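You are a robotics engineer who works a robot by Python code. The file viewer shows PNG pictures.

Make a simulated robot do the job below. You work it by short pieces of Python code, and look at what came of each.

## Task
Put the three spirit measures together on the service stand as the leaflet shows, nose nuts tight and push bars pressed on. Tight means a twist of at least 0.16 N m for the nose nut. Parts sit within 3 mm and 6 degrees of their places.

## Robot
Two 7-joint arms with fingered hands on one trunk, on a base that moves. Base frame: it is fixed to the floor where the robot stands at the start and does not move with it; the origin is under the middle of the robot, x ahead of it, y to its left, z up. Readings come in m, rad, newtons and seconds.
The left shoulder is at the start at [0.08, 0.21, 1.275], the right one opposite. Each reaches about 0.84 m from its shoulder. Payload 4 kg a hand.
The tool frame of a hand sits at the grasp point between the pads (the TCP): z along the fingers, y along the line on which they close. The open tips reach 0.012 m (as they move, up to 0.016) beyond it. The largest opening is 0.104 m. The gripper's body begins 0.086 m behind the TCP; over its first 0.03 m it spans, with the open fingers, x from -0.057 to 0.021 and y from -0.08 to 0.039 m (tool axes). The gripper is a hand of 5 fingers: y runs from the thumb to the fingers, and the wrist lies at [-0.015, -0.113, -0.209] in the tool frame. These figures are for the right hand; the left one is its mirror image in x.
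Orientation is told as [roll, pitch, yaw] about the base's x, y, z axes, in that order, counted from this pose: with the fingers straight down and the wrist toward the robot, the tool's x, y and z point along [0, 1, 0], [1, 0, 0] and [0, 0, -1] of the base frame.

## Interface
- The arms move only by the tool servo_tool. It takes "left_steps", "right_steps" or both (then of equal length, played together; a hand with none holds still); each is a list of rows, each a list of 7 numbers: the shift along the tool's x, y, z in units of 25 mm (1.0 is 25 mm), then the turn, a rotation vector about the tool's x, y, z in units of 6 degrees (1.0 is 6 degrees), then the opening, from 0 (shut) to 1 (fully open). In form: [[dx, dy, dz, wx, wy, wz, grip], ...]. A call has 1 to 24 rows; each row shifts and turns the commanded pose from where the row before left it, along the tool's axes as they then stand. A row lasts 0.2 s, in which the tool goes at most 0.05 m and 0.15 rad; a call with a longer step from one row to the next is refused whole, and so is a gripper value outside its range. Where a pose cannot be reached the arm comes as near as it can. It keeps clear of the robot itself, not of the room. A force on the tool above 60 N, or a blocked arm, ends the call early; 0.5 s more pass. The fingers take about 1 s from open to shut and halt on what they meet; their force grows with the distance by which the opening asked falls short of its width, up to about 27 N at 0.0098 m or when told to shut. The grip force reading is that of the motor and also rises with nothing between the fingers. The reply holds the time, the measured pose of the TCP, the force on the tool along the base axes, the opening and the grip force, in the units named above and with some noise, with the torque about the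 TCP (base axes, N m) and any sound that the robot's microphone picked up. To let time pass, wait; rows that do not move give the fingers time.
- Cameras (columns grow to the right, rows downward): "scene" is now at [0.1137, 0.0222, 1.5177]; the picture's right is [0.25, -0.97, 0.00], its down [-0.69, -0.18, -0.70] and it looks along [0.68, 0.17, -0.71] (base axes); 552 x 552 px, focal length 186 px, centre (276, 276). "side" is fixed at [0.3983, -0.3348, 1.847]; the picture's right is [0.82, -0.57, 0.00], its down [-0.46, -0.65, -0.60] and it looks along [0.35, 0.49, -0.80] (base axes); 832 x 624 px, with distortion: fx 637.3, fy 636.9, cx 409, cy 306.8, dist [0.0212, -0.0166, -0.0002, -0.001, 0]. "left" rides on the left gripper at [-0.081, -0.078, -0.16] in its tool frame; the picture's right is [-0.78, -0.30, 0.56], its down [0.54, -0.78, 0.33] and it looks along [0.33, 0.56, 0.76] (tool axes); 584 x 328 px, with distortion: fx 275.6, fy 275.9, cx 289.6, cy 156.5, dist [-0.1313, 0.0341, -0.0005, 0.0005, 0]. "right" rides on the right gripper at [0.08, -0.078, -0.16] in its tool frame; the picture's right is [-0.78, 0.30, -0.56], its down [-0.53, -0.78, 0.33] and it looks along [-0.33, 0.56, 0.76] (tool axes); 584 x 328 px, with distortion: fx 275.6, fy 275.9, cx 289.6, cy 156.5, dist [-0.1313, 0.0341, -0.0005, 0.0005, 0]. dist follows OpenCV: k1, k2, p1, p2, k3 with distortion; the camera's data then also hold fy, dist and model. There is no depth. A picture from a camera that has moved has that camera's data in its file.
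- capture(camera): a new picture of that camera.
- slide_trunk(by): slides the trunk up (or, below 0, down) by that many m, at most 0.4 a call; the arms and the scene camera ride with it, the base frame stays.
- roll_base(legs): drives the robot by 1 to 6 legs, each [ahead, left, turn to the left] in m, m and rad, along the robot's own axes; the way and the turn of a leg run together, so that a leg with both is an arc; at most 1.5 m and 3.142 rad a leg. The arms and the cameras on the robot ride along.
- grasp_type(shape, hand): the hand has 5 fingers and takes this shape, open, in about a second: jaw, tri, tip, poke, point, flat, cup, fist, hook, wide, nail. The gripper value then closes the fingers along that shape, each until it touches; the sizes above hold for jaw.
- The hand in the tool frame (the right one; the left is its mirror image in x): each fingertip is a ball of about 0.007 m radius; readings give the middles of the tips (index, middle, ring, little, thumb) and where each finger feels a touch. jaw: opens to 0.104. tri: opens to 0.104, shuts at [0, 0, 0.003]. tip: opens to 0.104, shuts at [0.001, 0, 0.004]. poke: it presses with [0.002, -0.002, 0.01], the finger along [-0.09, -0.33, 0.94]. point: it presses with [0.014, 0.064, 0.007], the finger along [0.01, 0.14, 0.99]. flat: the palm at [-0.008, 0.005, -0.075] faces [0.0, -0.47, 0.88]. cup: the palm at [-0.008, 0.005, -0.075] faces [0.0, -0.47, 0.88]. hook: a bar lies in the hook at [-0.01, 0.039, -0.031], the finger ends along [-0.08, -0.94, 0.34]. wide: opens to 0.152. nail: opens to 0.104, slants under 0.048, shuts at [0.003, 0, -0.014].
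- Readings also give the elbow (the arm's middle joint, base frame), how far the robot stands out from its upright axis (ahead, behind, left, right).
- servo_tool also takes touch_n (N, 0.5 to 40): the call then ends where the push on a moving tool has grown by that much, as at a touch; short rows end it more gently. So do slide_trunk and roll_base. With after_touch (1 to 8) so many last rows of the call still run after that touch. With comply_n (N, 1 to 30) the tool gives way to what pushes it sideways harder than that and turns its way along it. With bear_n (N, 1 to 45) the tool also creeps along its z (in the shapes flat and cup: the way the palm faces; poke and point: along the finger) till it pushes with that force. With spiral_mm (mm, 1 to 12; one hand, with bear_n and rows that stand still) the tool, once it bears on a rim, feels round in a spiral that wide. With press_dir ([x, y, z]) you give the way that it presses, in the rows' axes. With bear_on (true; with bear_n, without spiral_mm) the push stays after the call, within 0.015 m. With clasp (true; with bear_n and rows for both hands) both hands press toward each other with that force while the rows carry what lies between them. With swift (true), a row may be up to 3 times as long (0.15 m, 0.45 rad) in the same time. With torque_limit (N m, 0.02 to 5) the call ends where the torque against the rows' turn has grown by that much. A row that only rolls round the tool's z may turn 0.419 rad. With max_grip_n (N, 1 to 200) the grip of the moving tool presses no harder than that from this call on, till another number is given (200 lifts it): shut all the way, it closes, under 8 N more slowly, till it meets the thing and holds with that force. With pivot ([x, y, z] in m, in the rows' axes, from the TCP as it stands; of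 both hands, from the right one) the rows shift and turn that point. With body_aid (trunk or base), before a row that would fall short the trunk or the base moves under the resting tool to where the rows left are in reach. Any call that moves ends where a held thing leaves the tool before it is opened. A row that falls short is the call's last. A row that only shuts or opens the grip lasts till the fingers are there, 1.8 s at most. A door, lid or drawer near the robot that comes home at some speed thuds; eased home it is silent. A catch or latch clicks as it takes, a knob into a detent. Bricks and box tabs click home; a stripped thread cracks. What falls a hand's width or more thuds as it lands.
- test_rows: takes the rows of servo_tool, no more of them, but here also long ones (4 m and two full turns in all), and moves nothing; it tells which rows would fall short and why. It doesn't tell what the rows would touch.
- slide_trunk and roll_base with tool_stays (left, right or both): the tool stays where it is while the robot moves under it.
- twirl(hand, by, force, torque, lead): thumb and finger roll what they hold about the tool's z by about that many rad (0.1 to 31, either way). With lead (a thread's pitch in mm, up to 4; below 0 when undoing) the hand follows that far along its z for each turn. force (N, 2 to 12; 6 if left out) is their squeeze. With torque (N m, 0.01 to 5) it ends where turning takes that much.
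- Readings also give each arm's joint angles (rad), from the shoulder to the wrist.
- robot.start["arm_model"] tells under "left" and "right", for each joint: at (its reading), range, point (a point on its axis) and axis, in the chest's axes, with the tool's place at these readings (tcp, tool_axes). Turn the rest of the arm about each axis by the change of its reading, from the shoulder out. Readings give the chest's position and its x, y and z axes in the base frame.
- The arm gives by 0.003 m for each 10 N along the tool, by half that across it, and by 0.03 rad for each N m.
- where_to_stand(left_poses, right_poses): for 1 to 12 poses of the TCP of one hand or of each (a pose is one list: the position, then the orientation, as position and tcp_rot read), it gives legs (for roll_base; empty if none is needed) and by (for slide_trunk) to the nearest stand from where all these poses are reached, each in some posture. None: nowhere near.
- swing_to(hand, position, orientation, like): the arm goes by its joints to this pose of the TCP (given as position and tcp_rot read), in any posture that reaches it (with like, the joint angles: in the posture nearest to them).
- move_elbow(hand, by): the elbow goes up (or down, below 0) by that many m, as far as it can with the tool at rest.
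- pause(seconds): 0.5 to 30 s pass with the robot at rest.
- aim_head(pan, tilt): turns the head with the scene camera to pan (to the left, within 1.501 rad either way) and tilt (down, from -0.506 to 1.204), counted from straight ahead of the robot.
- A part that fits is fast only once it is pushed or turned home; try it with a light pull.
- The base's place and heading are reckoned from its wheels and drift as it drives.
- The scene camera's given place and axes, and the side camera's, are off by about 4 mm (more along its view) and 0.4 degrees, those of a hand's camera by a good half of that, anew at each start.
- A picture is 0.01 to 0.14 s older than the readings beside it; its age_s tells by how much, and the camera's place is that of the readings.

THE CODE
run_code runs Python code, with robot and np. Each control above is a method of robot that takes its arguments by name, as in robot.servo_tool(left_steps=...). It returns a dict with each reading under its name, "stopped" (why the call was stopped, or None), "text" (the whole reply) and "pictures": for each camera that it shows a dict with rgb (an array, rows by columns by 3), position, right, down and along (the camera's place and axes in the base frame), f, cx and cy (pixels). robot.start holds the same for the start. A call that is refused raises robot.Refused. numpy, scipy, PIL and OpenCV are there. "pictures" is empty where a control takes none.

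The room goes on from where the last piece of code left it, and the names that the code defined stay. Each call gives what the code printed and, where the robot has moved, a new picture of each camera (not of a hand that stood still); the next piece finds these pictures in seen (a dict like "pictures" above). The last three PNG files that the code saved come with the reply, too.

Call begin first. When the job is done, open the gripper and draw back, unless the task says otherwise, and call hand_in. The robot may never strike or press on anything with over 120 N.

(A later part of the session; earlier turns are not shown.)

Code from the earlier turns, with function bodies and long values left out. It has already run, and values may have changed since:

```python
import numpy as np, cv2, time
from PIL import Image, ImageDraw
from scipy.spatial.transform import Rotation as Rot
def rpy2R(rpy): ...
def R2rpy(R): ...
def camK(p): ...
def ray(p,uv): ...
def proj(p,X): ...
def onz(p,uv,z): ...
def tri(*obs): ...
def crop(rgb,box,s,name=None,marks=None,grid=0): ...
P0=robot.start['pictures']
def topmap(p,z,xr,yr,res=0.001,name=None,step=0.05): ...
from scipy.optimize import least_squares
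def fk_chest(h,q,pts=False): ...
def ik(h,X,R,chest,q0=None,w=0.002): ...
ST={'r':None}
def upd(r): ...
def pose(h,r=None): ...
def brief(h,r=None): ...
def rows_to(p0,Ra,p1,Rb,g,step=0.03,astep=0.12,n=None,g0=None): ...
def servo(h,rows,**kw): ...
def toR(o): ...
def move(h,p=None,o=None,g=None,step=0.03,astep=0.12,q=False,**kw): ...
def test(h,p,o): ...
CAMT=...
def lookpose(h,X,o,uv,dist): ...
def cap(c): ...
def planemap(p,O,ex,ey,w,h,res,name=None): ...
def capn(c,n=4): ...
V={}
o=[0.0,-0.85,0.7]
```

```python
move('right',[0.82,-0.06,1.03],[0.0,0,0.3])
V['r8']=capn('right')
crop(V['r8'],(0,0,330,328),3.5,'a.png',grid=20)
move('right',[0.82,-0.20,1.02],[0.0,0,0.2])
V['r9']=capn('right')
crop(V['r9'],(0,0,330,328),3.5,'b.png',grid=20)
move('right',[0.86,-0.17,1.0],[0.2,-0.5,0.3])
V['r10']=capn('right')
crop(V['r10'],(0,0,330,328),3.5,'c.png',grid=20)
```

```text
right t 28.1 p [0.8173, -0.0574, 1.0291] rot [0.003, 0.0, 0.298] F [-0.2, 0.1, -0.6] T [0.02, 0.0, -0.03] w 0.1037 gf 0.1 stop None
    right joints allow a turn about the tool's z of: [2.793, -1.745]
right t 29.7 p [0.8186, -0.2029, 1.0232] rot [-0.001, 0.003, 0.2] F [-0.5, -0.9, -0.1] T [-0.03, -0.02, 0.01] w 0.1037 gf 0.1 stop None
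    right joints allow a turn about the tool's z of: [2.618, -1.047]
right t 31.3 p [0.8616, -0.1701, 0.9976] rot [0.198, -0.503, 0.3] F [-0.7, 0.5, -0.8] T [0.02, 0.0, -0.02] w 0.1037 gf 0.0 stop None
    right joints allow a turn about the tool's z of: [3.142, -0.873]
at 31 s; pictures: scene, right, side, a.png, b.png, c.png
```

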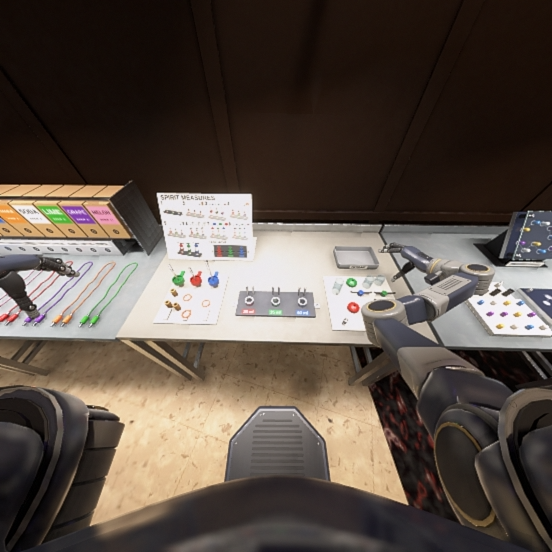

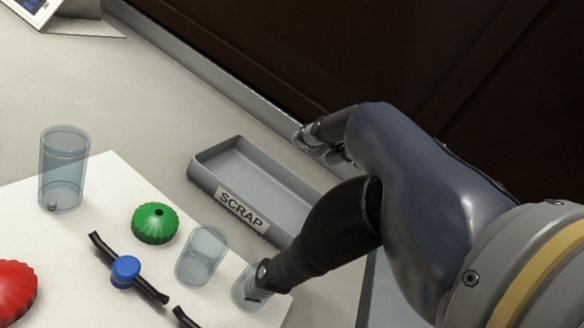

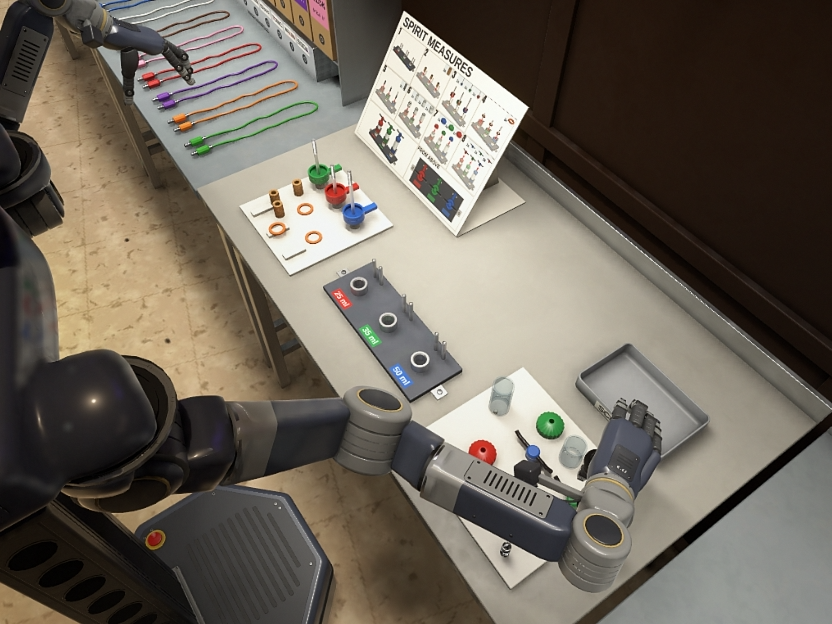

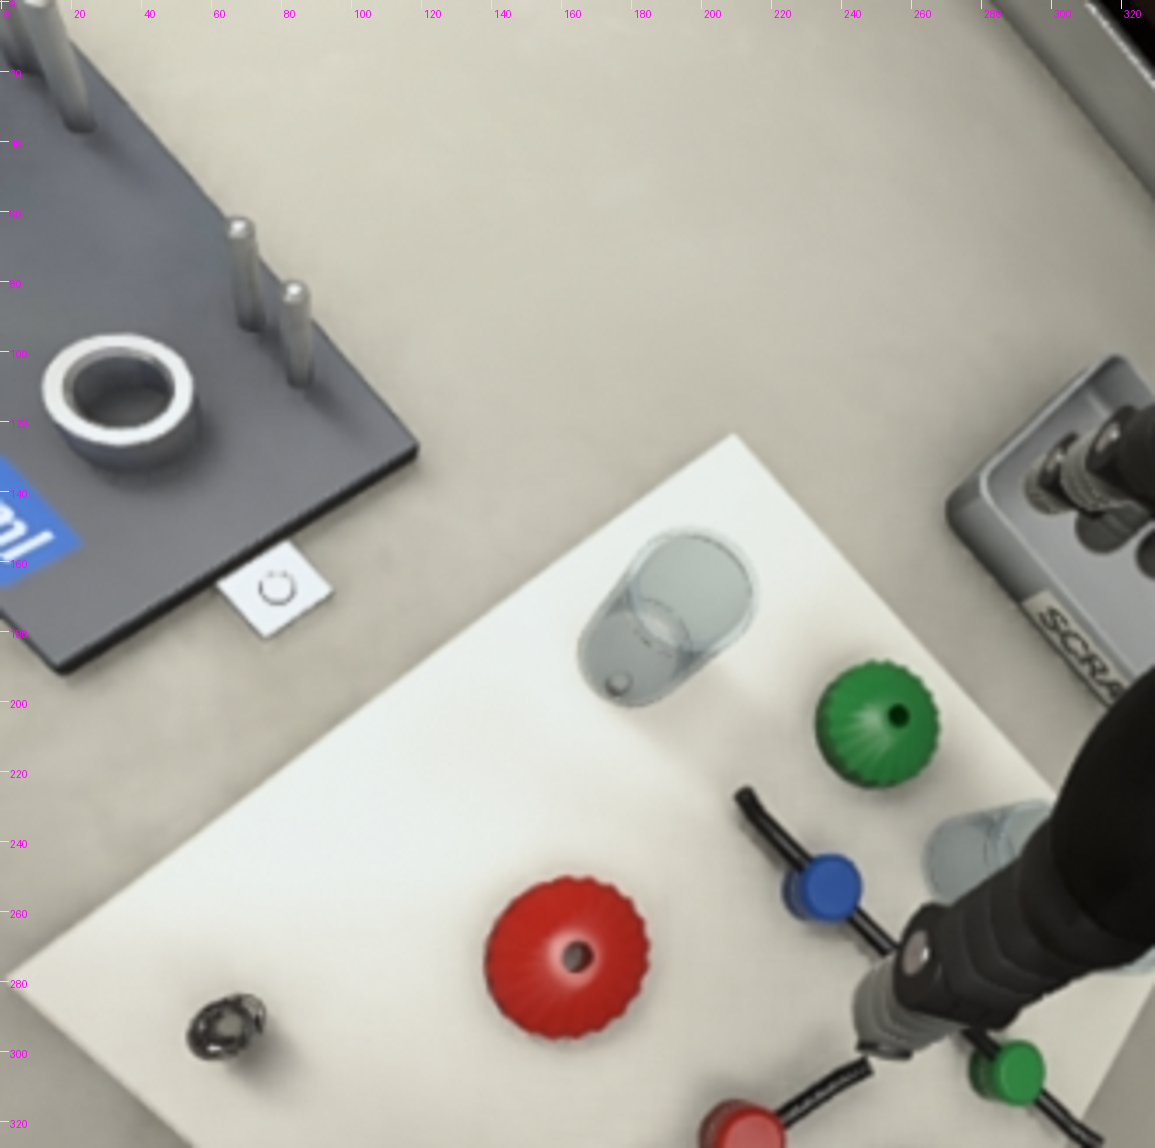

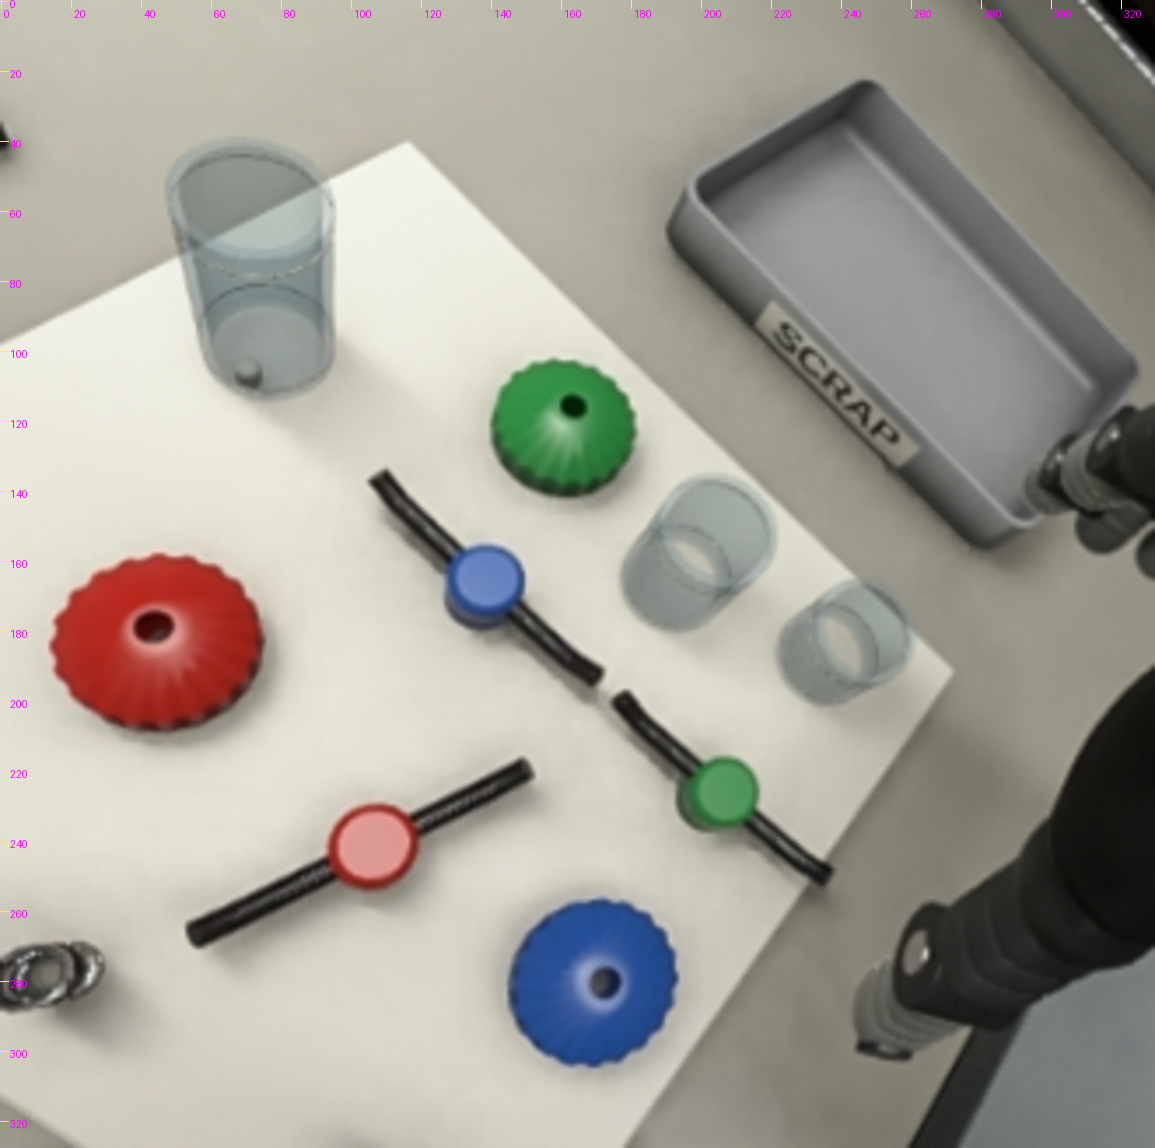

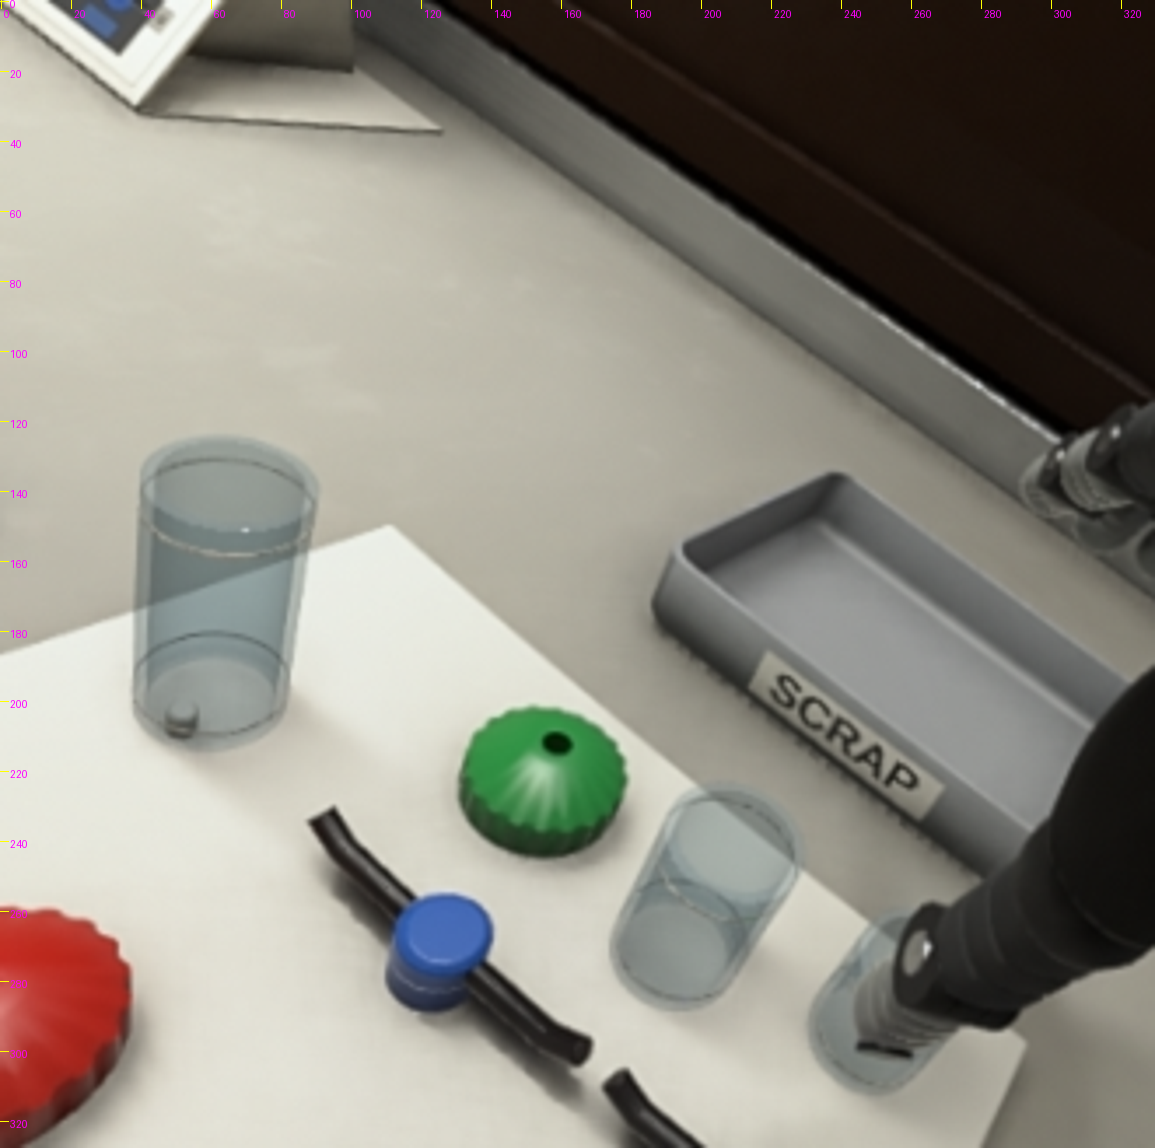

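```python
move('right',[0.74,-0.16,1.02],[0.0,0,0.3])
V['r11']=capn('right')
crop(V['r11'],(0,60,330,328),3.5,'a.png',grid=20)
rs=[robot.capture(camera='right') for i in range(10)]
print(rs[0].keys()); print(rs[0]['text'])
print(np.array([r['pictures']['right']['position'] for r in rs]))
print(np.array([r['pictures']['right']['along'] for r in rs]))
rs=[robot.pause(seconds=0.5) for i in range(6)]
print(np.array([r['right_position']+r['right_tcp_rot']+r['right_ft_force']+r['right_wrist_torque'] for r in rs]))
print(np.array([r['chest position']+r['right_joint angles'] for r in rs]))
```

```text
right t 32.6 p [0.7395, -0.1589, 1.0208] rot [-0.004, 0.001, 0.295] F [-0.2, -0.2, -1.4] T [0.02, 0.0, -0.01] w 0.1037 gf 0.1 stop None
    right joints allow a turn about the tool's z of: [3.84, -0.175]
dict_keys(['stopped', 'text', 'taken', 'pictures'])
taken
[[ 0.6415 -0.1041  1.1795]
 [ 0.6415 -0.1041  1.1795]
 [ 0.6415 -0.1041  1.1795]
 [ 0.6415 -0.1041  1.1795]
 [ 0.6415 -0.1041  1.1795]
 [ 0.6415 -0.1041  1.1795]
 [ 0.6415 -0.1041  1.1795]
 [ 0.6415 -0.1041  1.1795]
 [ 0.6415 -0.1041  1.1795]
 [ 0.6415 -0.1041  1.1795]]
[[ 0.6299 -0.1625 -0.7594]
 [ 0.6299 -0.1625 -0.7594]
 [ 0.6299 -0.1625 -0.7594]
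 [ 0.6299 -0.1625 -0.7594]
 [ 0.6299 -0.1625 -0.7594]
 [ 0.6299 -0.1625 -0.7594]
 [ 0.6299 -0.1625 -0.7594]
 [ 0.6299 -0.1625 -0.7594]
 [ 0.6299 -0.1625 -0.7594]
 [ 0.6299 -0.1625 -0.7594]]
[[ 0.74   -0.1589  1.0205 -0.001  -0.001   0.297   1.      1.4    -0.5     0.     -0.02   -0.02  ]
 [ 0.7393 -0.1576  1.0219 -0.001  -0.001   0.297   0.      0.2     0.5    -0.02   -0.01   -0.02  ]
 [ 0.7393 -0.1576  1.0219 -0.001  -0.001   0.297  -0.1     0.1    -0.5     0.02   -0.01   -0.02  ]
 [ 0.7392 -0.1576  1.0219 -0.001  -0.001   0.297   0.4     0.1    -0.1     0.     -0.01   -0.01  ]
 [ 0.7392 -0.1576  1.0219 -0.001  -0.001   0.297  -0.1     0.      0.5     0.01    0.02   -0.04  ]
 [ 0.7392 -0.1576  1.0219 -0.001  -0.001   0.297  -0.4     0.2     0.      0.02    0.02    0.    ]]
[[ 0.2478  0.2474  1.2757  0.099   0.859   0.866   1.576  -0.035  -1.913  -1.162 ]
 [ 0.2479  0.2474  1.2757  0.099   0.859   0.866   1.574  -0.035  -1.913  -1.162 ]
 [ 0.2479  0.2474  1.2757  0.099   0.859   0.866   1.574  -0.035  -1.913  -1.162 ]
 [ 0.2479  0.2474  1.2757  0.099   0.859   0.866   1.574  -0.035  -1.913  -1.162 ]
 [ 0.2479  0.2474  1.2757  0.099   0.859   0.866   1.574  -0.035  -1.913  -1.162 ]
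 [ 0.2479  0.2474  1.2757  0.099   0.859   0.866   1.574  -0.035  -1.913  -1.162 ]]
at 36 s; pictures: scene, right, side, a.png
```

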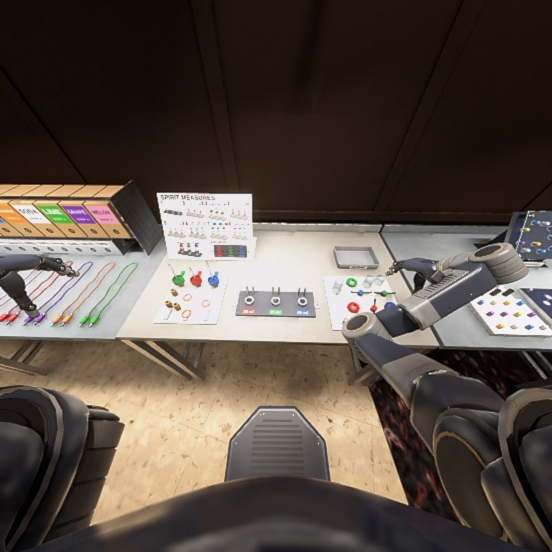

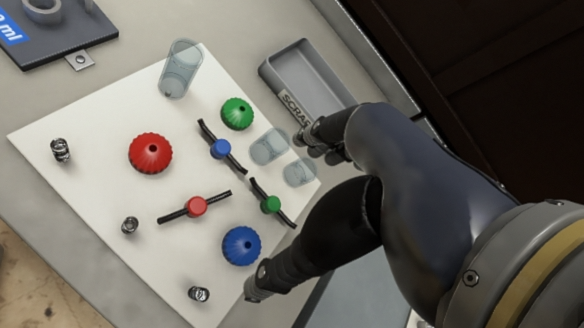

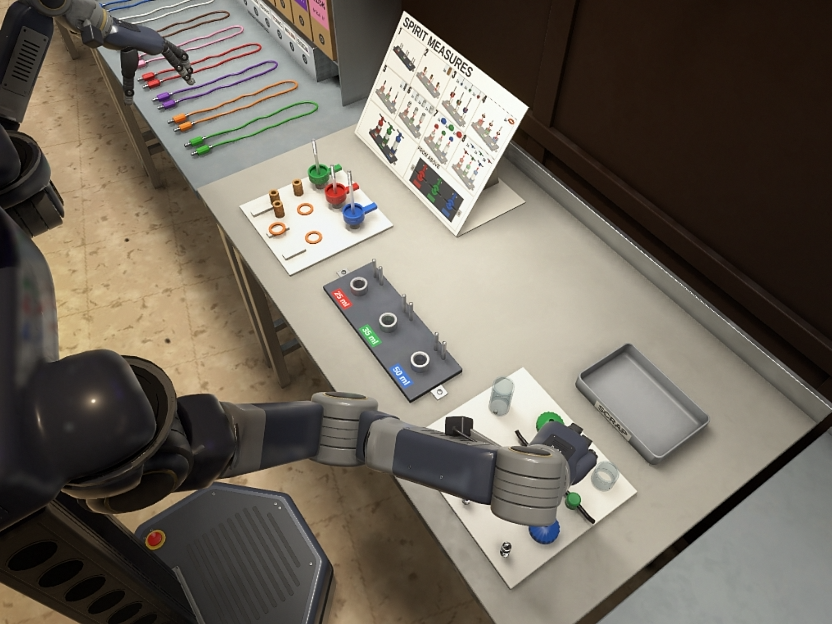

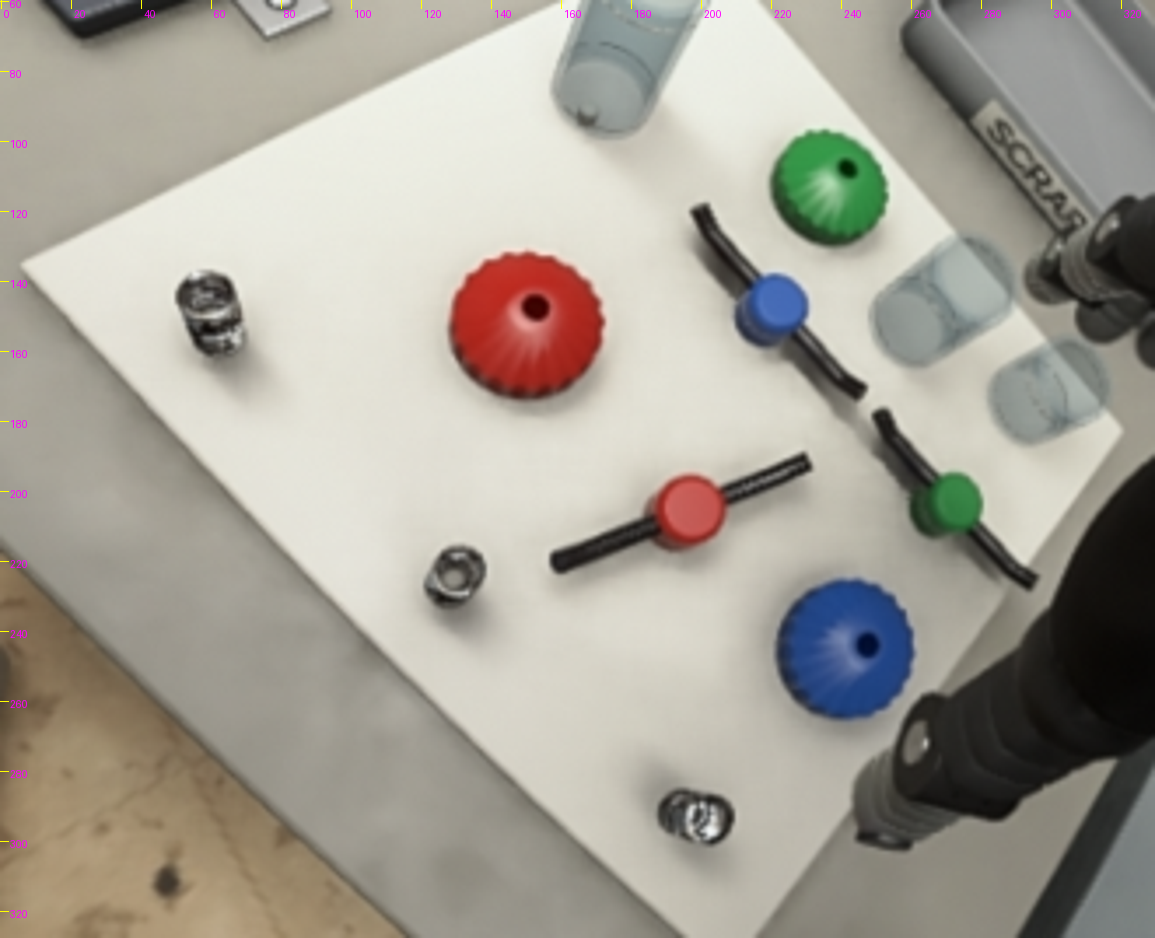

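```python
lib=r'''
def wait(s=0.5): return upd(robot.pause(seconds=s))
def shot(c,name=None,s=1.0,n=3):
    if s: wait(s)
    v=capn(c,n); v['cam']=c
    if name: V[name]=v
    return v
def applyrows(p,R,rows):
    p=p.copy();R=R.copy()
    for r in rows:
        p=p+R@np.array(r[:3])*0.025; R=R@Rot.from_rotvec(np.array(r[3:6])*np.radians(6)).as_matrix()
    return p,R
'''
open('lib0.py','a').write(lib); exec(lib)
wait(0.5)
pc,Rc_=pose('right')
seq=[([0.80,0.05,1.04],[0.2,0,0.6]),([0.84,0.16,1.02],[0.0,-0.3,0.3]),([0.76,0.20,1.04],[0,0.15,-0.2]),([0.75,0.22,1.05],[-0.25,0,-0.6]),([0.80,0.20,1.05],[0,0,1.1]),([0.84,0.22,1.03],[0.2,-0.3,1.5])]
for i,(p,o) in enumerate(seq):
    rows=rows_to(pc,Rc_,np.array(p),rpy2R(o),1.0)
    r=servo('right',rows); pc,Rc_=applyrows(pc,Rc_,rows)
    a=pose('right')[0]
    shot('right','c%d'%i,1.5)
    pm,Rm=pose('right')
    print(i,r['stopped'],(a-pc)*1000,(pm-pc)*1000,Rot.from_matrix(Rm@Rc_.T).as_rotvec(),ST['r']['right_joint angles'])
Image.fromarray(np.vstack([np.hstack([V['c%d'%(2*j+i)]['rgb'] for i in range(2)]) for j in range(3)])).save('a.png')
```

```text
0 None [ 1.9 -2.4 -0.6] [ 1.4 -2.8 -0.5] [0.0013 0.0033 0.005 ] [-0.258, 0.949, 0.826, 1.435, -0.007, -1.944, -0.923]
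1 None [ 0.1 -1.1 -2.7] [ 0.1 -1.4 -2.6] [-0.0015  0.0016  0.0017] [-0.785, 0.651, 0.887, 1.688, -0.077, -1.241, -0.531]
2 None [-1.2 -2.   0.5] [-1.1 -1.8  0.3] [ 0.0008 -0.0012  0.0039] [-0.977, 0.904, 0.803, 1.628, -0.81, -1.695, 0.082]
3 None [-1.3 -1.9 -0. ] [-1.3 -2.1 -0.5] [ 0.0025 -0.0017  0.005 ] [-1.042, 0.951, 0.628, 1.358, -1.248, -1.785, 0.567]
4 None [ 0.3 -0.7 -0.3] [ 0.  -0.4 -0. ] [0.0072 0.0031 0.    ] [-0.6, 1.018, 0.826, 1.384, -0.098, -1.89, -1.173]
5 None [-2.3  0.5 -0.2] [-0.5 -0.3  0.1] [-0.0018  0.003   0.0039] [-0.246, 1.225, 0.894, 0.595, 0.126, -1.871, -1.489]
at 57 s; pictures: scene, right, side, a.png
```

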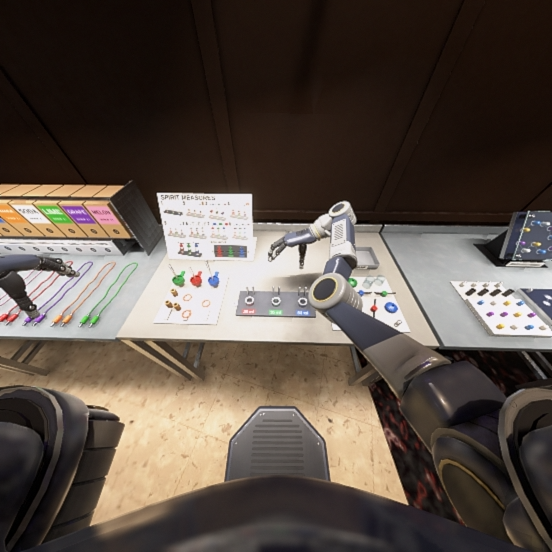

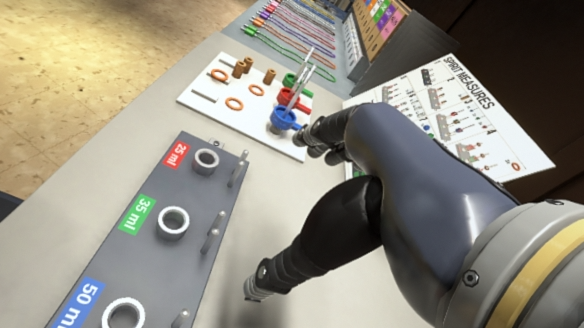

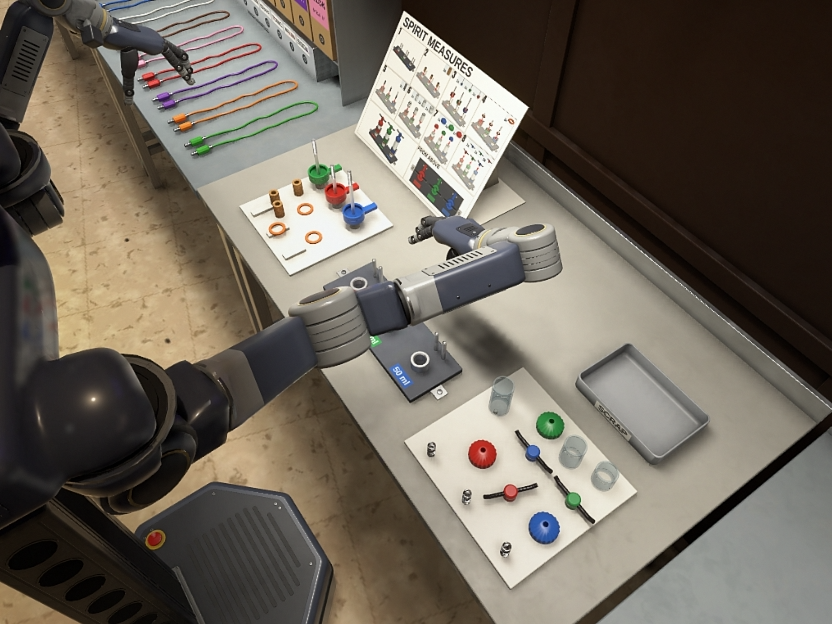

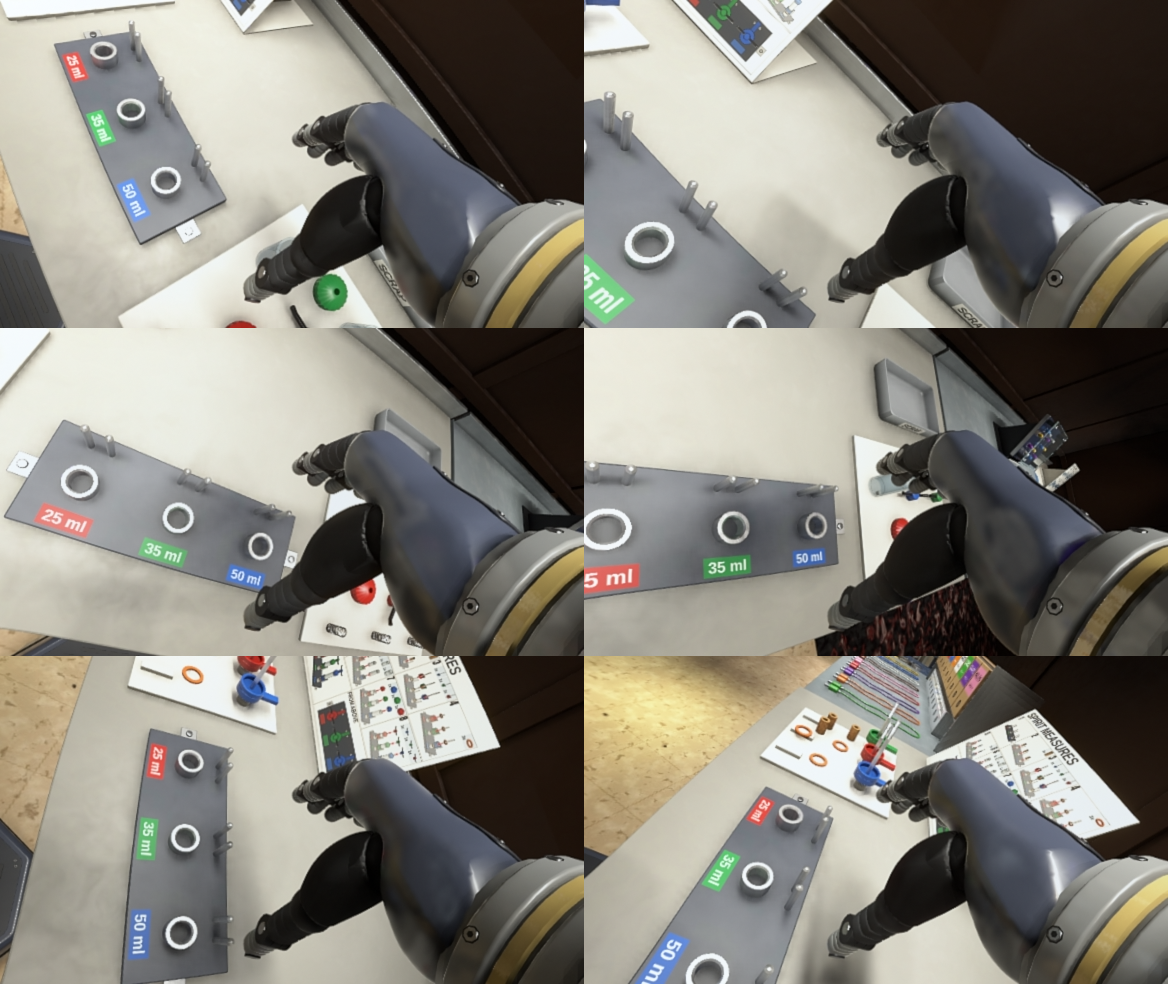

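```python
move('right',[0.75,-0.12,1.06],[0,0,0.4])
move('left',[0.68,0.62,1.10],[0,0,0],q=True)
seq=[([0.80,0.46,1.06],[-0.2,0,-0.6]),([0.80,0.33,1.03],[0.0,-0.1,-0.3]),([0.76,0.31,1.04],[0,0.15,0.2]),([0.75,0.29,1.05],[0.25,0,0.6]),([0.80,0.31,1.05],[0,0,-1.1]),([0.84,0.29,1.03],[-0.2,-0.3,-1.4])]
for i,(p,o) in enumerate(seq):
    r=move('left',p,o,q=True)
    shot('left','d%d'%i,1.5)
    pm,Rm=pose('left')
    print(i,r['stopped'],(pm-p)*1000,ST['r']['left_joint angles'],ST['r']['left_elbow'])
Image.fromarray(np.vstack([np.hstack([V['d%d'%(2*j+i)]['rgb'] for i in range(2)]) for j in range(3)])).save('a.png')
```

```text
right t 59.4 p [0.7488, -0.121, 1.0559] rot [0.006, 0.0, 0.4] F [0.2, 0.4, 0.1] T [-0.05, -0.01, 0.04] w 0.1037 gf 0.0 stop None
    right joints allow a turn about the tool's z of: [3.84, -2.443]
0 None [-1.  -1.5 -1.3] [0.871, 1.121, -1.047, 1.44, 1.339, -1.381, -0.171] [0.4831, 0.6739, 1.1343]
1 None [-0.2  1.7  0.3] [0.614, 1.037, -1.265, 1.731, 0.621, -1.3, 0.625] [0.5207, 0.6219, 1.1189]
2 None [ 0.1 -0.7 -0.5] [0.325, 1.122, -1.148, 1.641, 0.614, -1.812, 1.154] [0.5716, 0.5611, 1.1405]
3 None [ 0.3 -1.4  1.8] [0.038, 1.464, -1.51, 1.379, 0.874, -2.014, 1.705] [0.6188, 0.4884, 1.2423]
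4 None [-0.9  0.6 -0.8] [0.592, 1.375, -1.398, 1.386, 1.58, -1.091, -0.386] [0.5579, 0.6365, 1.2174]
5 None [ 0.7 -0.2  1. ] [0.346, 1.248, -1.138, 0.733, 1.974, -1.36, -1.157] [0.5838, 0.5709, 1.1732]
at 85 s; pictures: scene, right, left, side, a.png
```

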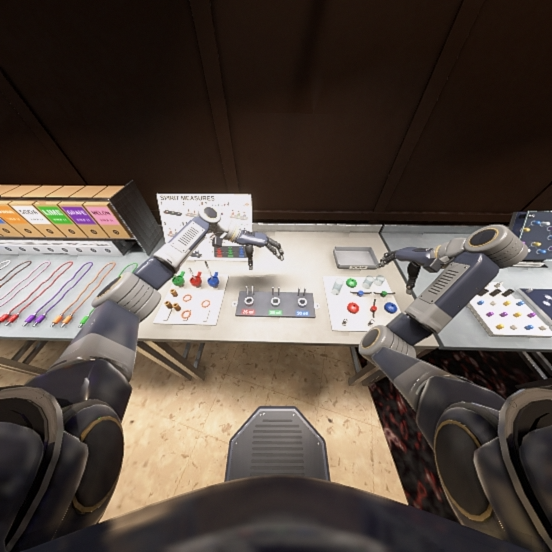

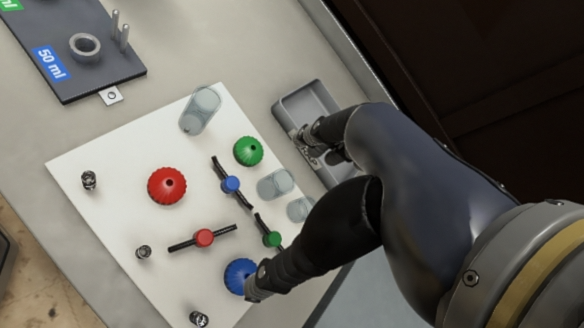

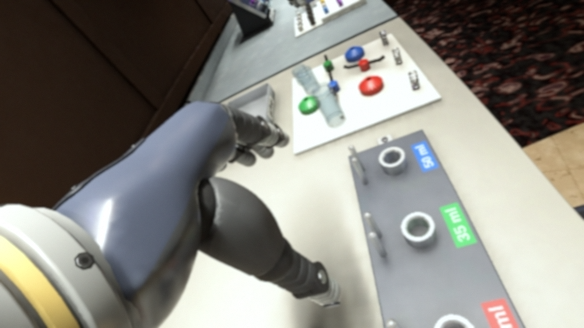

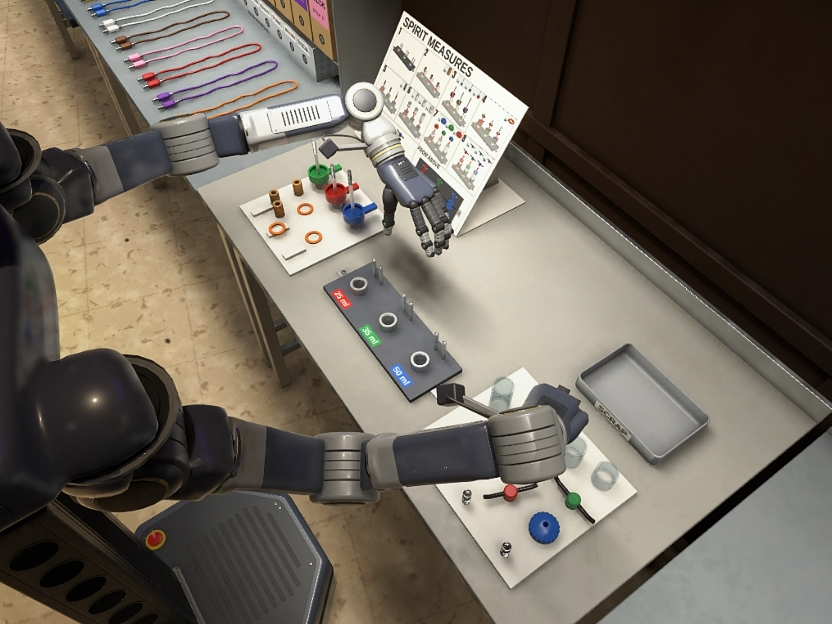

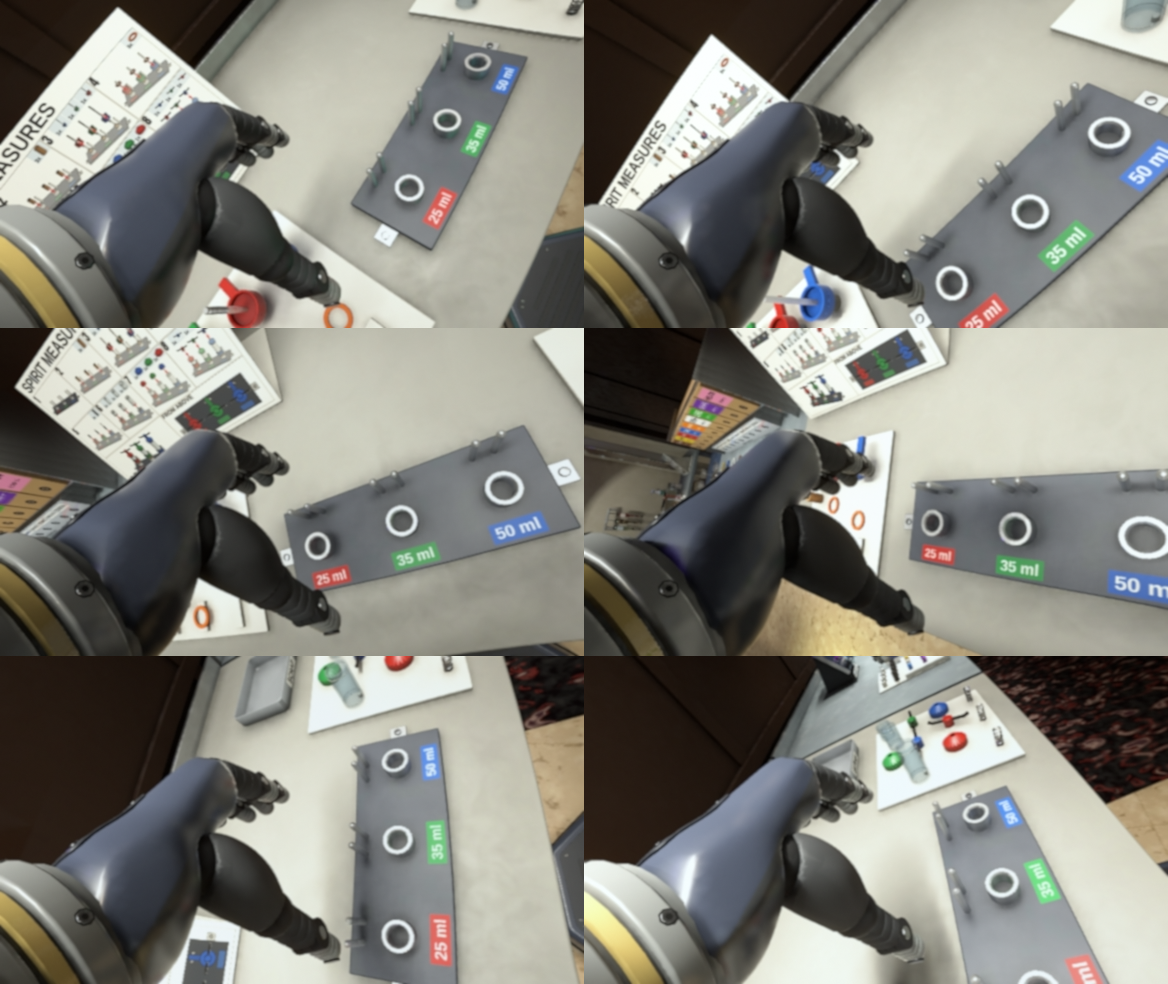

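```python
lib=r'''
from scipy.ndimage import map_coordinates, gaussian_filter
from scipy.optimize import minimize
TH=np.linspace(0,2*np.pi,48,endpoint=False)
def circ(X,r,th=TH): return np.array(X)+np.stack([r*np.cos(th),r*np.sin(th),0*th],1)
def samp(img,uv): return map_coordinates(img,[uv[:,1],uv[:,0]],order=1,mode='nearest')
def gray(v): return v['rgb'].astype(float).mean(2)
def inview(v,X,m=3):
    uv=np.atleast_2d(proj(v,X)); h,w=v['rgb'].shape[:2]
    K,d,Rc,c=camK(v); Y=(np.atleast_2d(X)-c)@Rc.T
    if (Y[:,2]<0.02).any() or (np.hypot(Y[:,0],Y[:,1])/Y[:,2]>1.6).any(): return False
    return bool(((uv[:,0]>m)&(uv[:,0]<w-1-m)&(uv[:,1]>m)&(uv[:,1]<h-1-m)).all())
def fit_band(v,X0,r,dr,img=None,rng=0.008,th=TH):
    # bright band of radius r, darker at r+-dr ; on plane z=X0[2]
    img=gaussian_filter(gray(v) if img is None else img,0.6)
    def sc(d):
        X=np.array(X0)+[d[0],d[1],0]
        a=samp(img,proj(v,circ(X,r,th)));b=samp(img,proj(v,circ(X,r+dr,th)));c=samp(img,proj(v,circ(X,r-dr,th)))
        return -(a-0.5*b-0.5*c).mean()
    g=np.arange(-rng,rng+1e-9,0.001)
    best=min(((sc((x,y)),x,y) for x in g for y in g))
    s=minimize(lambda d:sc(d/1000),np.array(best[1:])*1000,method='Nelder-Mead',options=dict(xatol=0.01,fatol=1e-3,initial_simplex=np.array(best[1:])*1000+np.array([[0,0],[.5,0],[0,.5]])))
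    return np.array(X0)+[s.x[0]/1000,s.x[1]/1000,0],-s.fun
def rectify(v,X0,hx,hy,res=0.0003):
    xs=np.arange(-hx,hx,res);ys=np.arange(-hy,hy,res);A,B=np.meshgrid(xs,ys,indexing='ij')
    P=np.stack([A+X0[0],B+X0[1],np.full(A.shape,X0[2])],-1)
    uv=proj(v,P.reshape(-1,3)).reshape(A.shape+(2,)).astype(np.float32)
    return cv2.remap(v['rgb'],uv[...,0],uv[...,1],cv2.INTER_LINEAR),P
def fit_label(v,X0,ch):
    im,P=rectify(v,X0,0.022,0.038); f=im.astype(float)
    oth=[i for i in range(3) if i!=ch]
    s=f[...,ch]-f[...,oth].min(-1)
    m=(s>0.5*np.percentile(s,90)+0.5*np.percentile(s,15)).astype(np.uint8)
    cs,_=cv2.findContours(m,cv2.RETR_EXTERNAL,cv2.CHAIN_APPROX_NONE)
    c=cv2.convexHull(max(cs,key=cv2.contourArea)); mm=np.zeros_like(m); cv2.fillPoly(mm,[c],1)
    return P[mm>0].mean(0),mm.sum()*0.09
'''
open('lib0.py','a').write(lib); exec(lib)
V['side0']=dict(P0['side']); V['side0']['cam']='side'
V['side1']=capn('side'); V['side1']['cam']='side'
for k in V:
    if k[0]=='r' or k=='leaf': V[k]['cam']='right'
G={'s25':[0.767,0.358,0.893],'s35':[0.765,0.253,0.893],'s50':[0.763,0.149,0.893],'l25':[0.722,0.357,0.875],'l35':[0.72,0.252,0.875],'l50':[0.718,0.148,0.875]}
OBS=[]
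for k in ['r6','r7']+['c%d'%i for i in range(6)]+['d%d'%i for i in range(6)]+['side1']:
    v=V[k]; line=k
    for n,X in G.items():
        if n[0]=='s':
            if not inview(v,circ(X,0.019)): continue
            Xf,s=fit_band(v,X,0.0145,0.0045)
        else:
            if not inview(v,np.array(X)+np.array([[.011,.026,0],[-.011,.026,0],[.011,-.026,0],[-.011,-.026,0]])): continue
            Xf,s=fit_label(v,X,{'25':0,'35':1,'50':2}[n[1:]])
        OBS.append((k,n,proj(v,Xf),s)); line+=' | %s %s %.0f'%(n,((Xf-X)[:2]*1000).round(1),s)
    print(line)
```

```text
r6 | s25 [4.3 3.5] 132 | s35 [4.2 4.8] 141 | s50 [4.3 5.1] 109 | l25 [9.6 5.1] 1011 | l35 [9.6 6.6] 1012
r7 | s25 [4.7 3.7] 96 | s35 [4.7 4.3] 116 | s50 [4.4 3.7] 107 | l25 [10.   4.9] 1049 | l35 [9.9 5.8] 1025 | l50 [9.9 5.7] 1063
c0 | s25 [4.9 2.6] 89 | s35 [4.6 3.3] 117 | s50 [4.4 2.9] 119 | l25 [10.3  3.6] 1067 | l35 [10.   4.8] 1045 | l50 [9.7 4.7] 1084
c1 | s35 [4.5 1.4] 123
c2 | s25 [5.2 0.8] 110 | s35 [5.1 1.9] 120 | s50 [5.  1.8] 123 | l25 [10.7  2.6] 1024 | l35 [10.5  3.9] 1025 | l50 [10.4  4.4] 1081
c3 | s35 [3.1 1.6] 120 | s50 [3.3 1.5] 90 | l35 [8.7 3.6] 1025 | l50 [8.9 4. ] 1113
c4 | s25 [2.7 5. ] 121 | s35 [2.6 5.3] 139 | s50 [2.5 4.7] 159 | l25 [7.8 6.3] 1054 | l35 [7.7 7. ] 1040 | l50 [7.6 6.5] 1071
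c5 | s25 [0.9 7. ] 91 | s35 [0.8 7. ] 130 | l25 [6.2 8. ] 1090 | l35 [6.2 8.3] 1040
d0 | s25 [1.  0.2] 116 | s35 [ 0.9 -0.5] 104 | s50 [ 0.7 -2.3] 69 | l25 [5.8 2.2] 1086 | l35 [5.6 2.1] 1110 | l50 [5.5 0.7] 1216
d1 | s25 [1.1 1.1] 141 | s35 [0.8 1.1] 139 | s50 [ 0.7 -0.1] 137 | l35 [5.7 3. ] 1036
d2 | s25 [2.4 2.2] 114 | s35 [2.1 1.9] 126 | s50 [1.9 0.5] 129 | l25 [7.3 3.5] 1087 | l35 [7.  3.7] 1068 | l50 [6.8 2.6] 1104
d3 | s25 [4.5 1.6] 82 | s35 [4.2 1.6] 121 | l25 [9.9 2.9] 1077 | l35 [9.4 3.4] 1061
d4 | s25 [-0.9  2.3] 134 | s35 [-1.1  1.9] 108 | s50 [-1.2  0.4] 95 | l25 [3.8 3.9] 1064 | l35 [3.7 3.9] 1066 | l50 [3.6 2.8] 1180
d5 | s35 [-0.2  2.8] 99 | s50 [-0.2  0.9] 81 | l35 [4.8 5.2] 1069 | l50 [4.7 3.6] 1229
side1 | s25 [-2.9 -1.3] 75 | s35 [-2.7  0.1] 97 | s50 [-2.6  0. ] 116 | l25 [ 2.3 -0.2] 1101 | l35 [2.3 1.1] 1095 | l50 [2.4 1.4] 1140
at 85 s; pictures: none, as the robot has not moved
```

```python
lib=r'''
CAL={'left':np.zeros(6),'right':np.zeros(6),'side':np.zeros(6),'scene':np.zeros(6)}
def corr(v,c=None,e=None):
    # c: camera-frame correction (t mm, rot mrad); e: extra world-frame correction
    if 'raw' in v: v=v['raw']
    c=CAL[v['cam']] if c is None else c
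    K,d,Rc,pos=camK(v); w=dict(v)
    pos=pos+Rc.T@c[:3]/1000
    Rc=Rot.from_rotvec(c[3:6]/1000).as_matrix().T@Rc
    if e is not None:
        pos=pos+e[:3]/1000; Rc=Rc@Rot.from_rotvec(e[3:6]/1000).as_matrix().T
    w['position']=pos; w['right'],w['down'],w['along']=Rc; w['raw']=v
    return w
'''
open('lib0.py','a').write(lib); exec(lib)
names=list(G); views=sorted(set(o[0] for o in OBS if o[0]!='side1'))
def unpack(x):
    cal={'left':x[0:6],'right':x[6:12],'side':x[12:18]}
    pts=x[18:18+3*len(names)].reshape(-1,3)/1000
    ee=x[18+3*len(names):].reshape(-1,6)
    return cal,dict(zip(names,pts)),dict(zip(views,ee))
def res(x,sp=0.3,sr=0.7):
    cal,pts,ee=unpack(x); out=[]
    W={k:corr(V[k],cal[V[k]['cam']],ee.get(k)) for k in views+['side1']}
    for k,n,uv,s in OBS: out+=list((proj(W[k],pts[n])-uv)/0.25)
    for h in('left','right'): out+=list(cal[h][:3]/2.5)+list(cal[h][3:]/4.5)
    out+=list(cal['side'][:3]/8)+list(cal['side'][3:]/8)
    for k in views: 
        f=3 if k in('r6','r7') else 1
        out+=list(ee[k][:3]/sp/f)+list(ee[k][3:]/sr/f)
    return np.array(out)
x0=np.r_[np.zeros(18),np.array([G[n] for n in names]).ravel()*1000,np.zeros(6*len(views))]
s=least_squares(res,x0)
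cal,pts,ee=unpack(s.x)
print(cal); print(pts)
for k in ee: print(k,ee[k].round(2))
rr=s.fun[:2*len(OBS)]*0.25; print(rr.std(),np.abs(rr).max(), s.cost)
C=np.linalg.inv(s.jac.T@s.jac); print(np.sqrt(np.diag(C))[:36].round(2))
```

```text
{'left': array([-0.2763,  1.3696,  2.6932, -3.2142,  1.1764,  2.0895]), 'right': array([-1.2373,  0.7755, -2.7791, -5.465 , -0.5479, -0.7594]), 'side': array([ 2.2079,  0.7309, -6.375 ,  2.8769, -0.4429,  3.1159])}
{'s25': array([0.7683, 0.3612, 0.891 ]), 's35': array([0.766 , 0.2562, 0.891 ]), 's50': array([0.7638, 0.151 , 0.8908]), 'l25': array([0.7283, 0.362 , 0.8721]), 'l35': array([0.726 , 0.2571, 0.8721]), 'l50': array([0.7237, 0.152 , 0.8719])}
c0 [-0.25 -0.06  0.14  0.27  0.43  0.45]
c1 [-0.07  0.81  0.16  1.18  0.04  0.33]
c2 [-0.5   0.05 -0.07  0.07  0.9   0.21]
c3 [ 0.24 -0.25  0.14 -0.53 -0.38  0.13]
c4 [ 0.24  0.39 -0.23  0.52 -0.36 -0.05]
c5 [ 0.58 -0.17 -0.2  -0.48 -0.93 -0.64]
d0 [ 0.14  0.39 -0.12  0.78 -0.23  0.23]
d1 [-0.04 -0.08  0.15 -0.19 -0.01 -0.03]
d2 [ 0.28 -0.32 -0.08 -0.62 -0.48 -0.08]
d3 [-0.62 -0.2  -0.03 -0.33  1.02  0.49]
d4 [ 0.39 -0.32  0.01 -0.53 -0.71 -0.13]
d5 [-0.3  -0.09  0.04 -0.15  0.49 -0.33]
r6 [-0.3  -0.8   0.77 -0.98  0.07 -0.86]
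r7 [-0.49 -0.45 -0.09 -0.76  0.73 -0.24]
0.09567156184522688 0.3521065329074986 41.47428890919955
[0.86 0.83 0.74 2.17 2.09 1.95 0.88 0.85 0.69 2.06 2.09 1.93 5.47 5.58 4.31 4.69 4.6  3.66 0.33 0.32 0.81 0.26 0.21 0.77 0.31 0.3  0.82 0.35 0.33 0.84 0.29
 0.21 0.79 0.33 0.3  0.84]
at 85 s; pictures: none, as the robot has not moved
```

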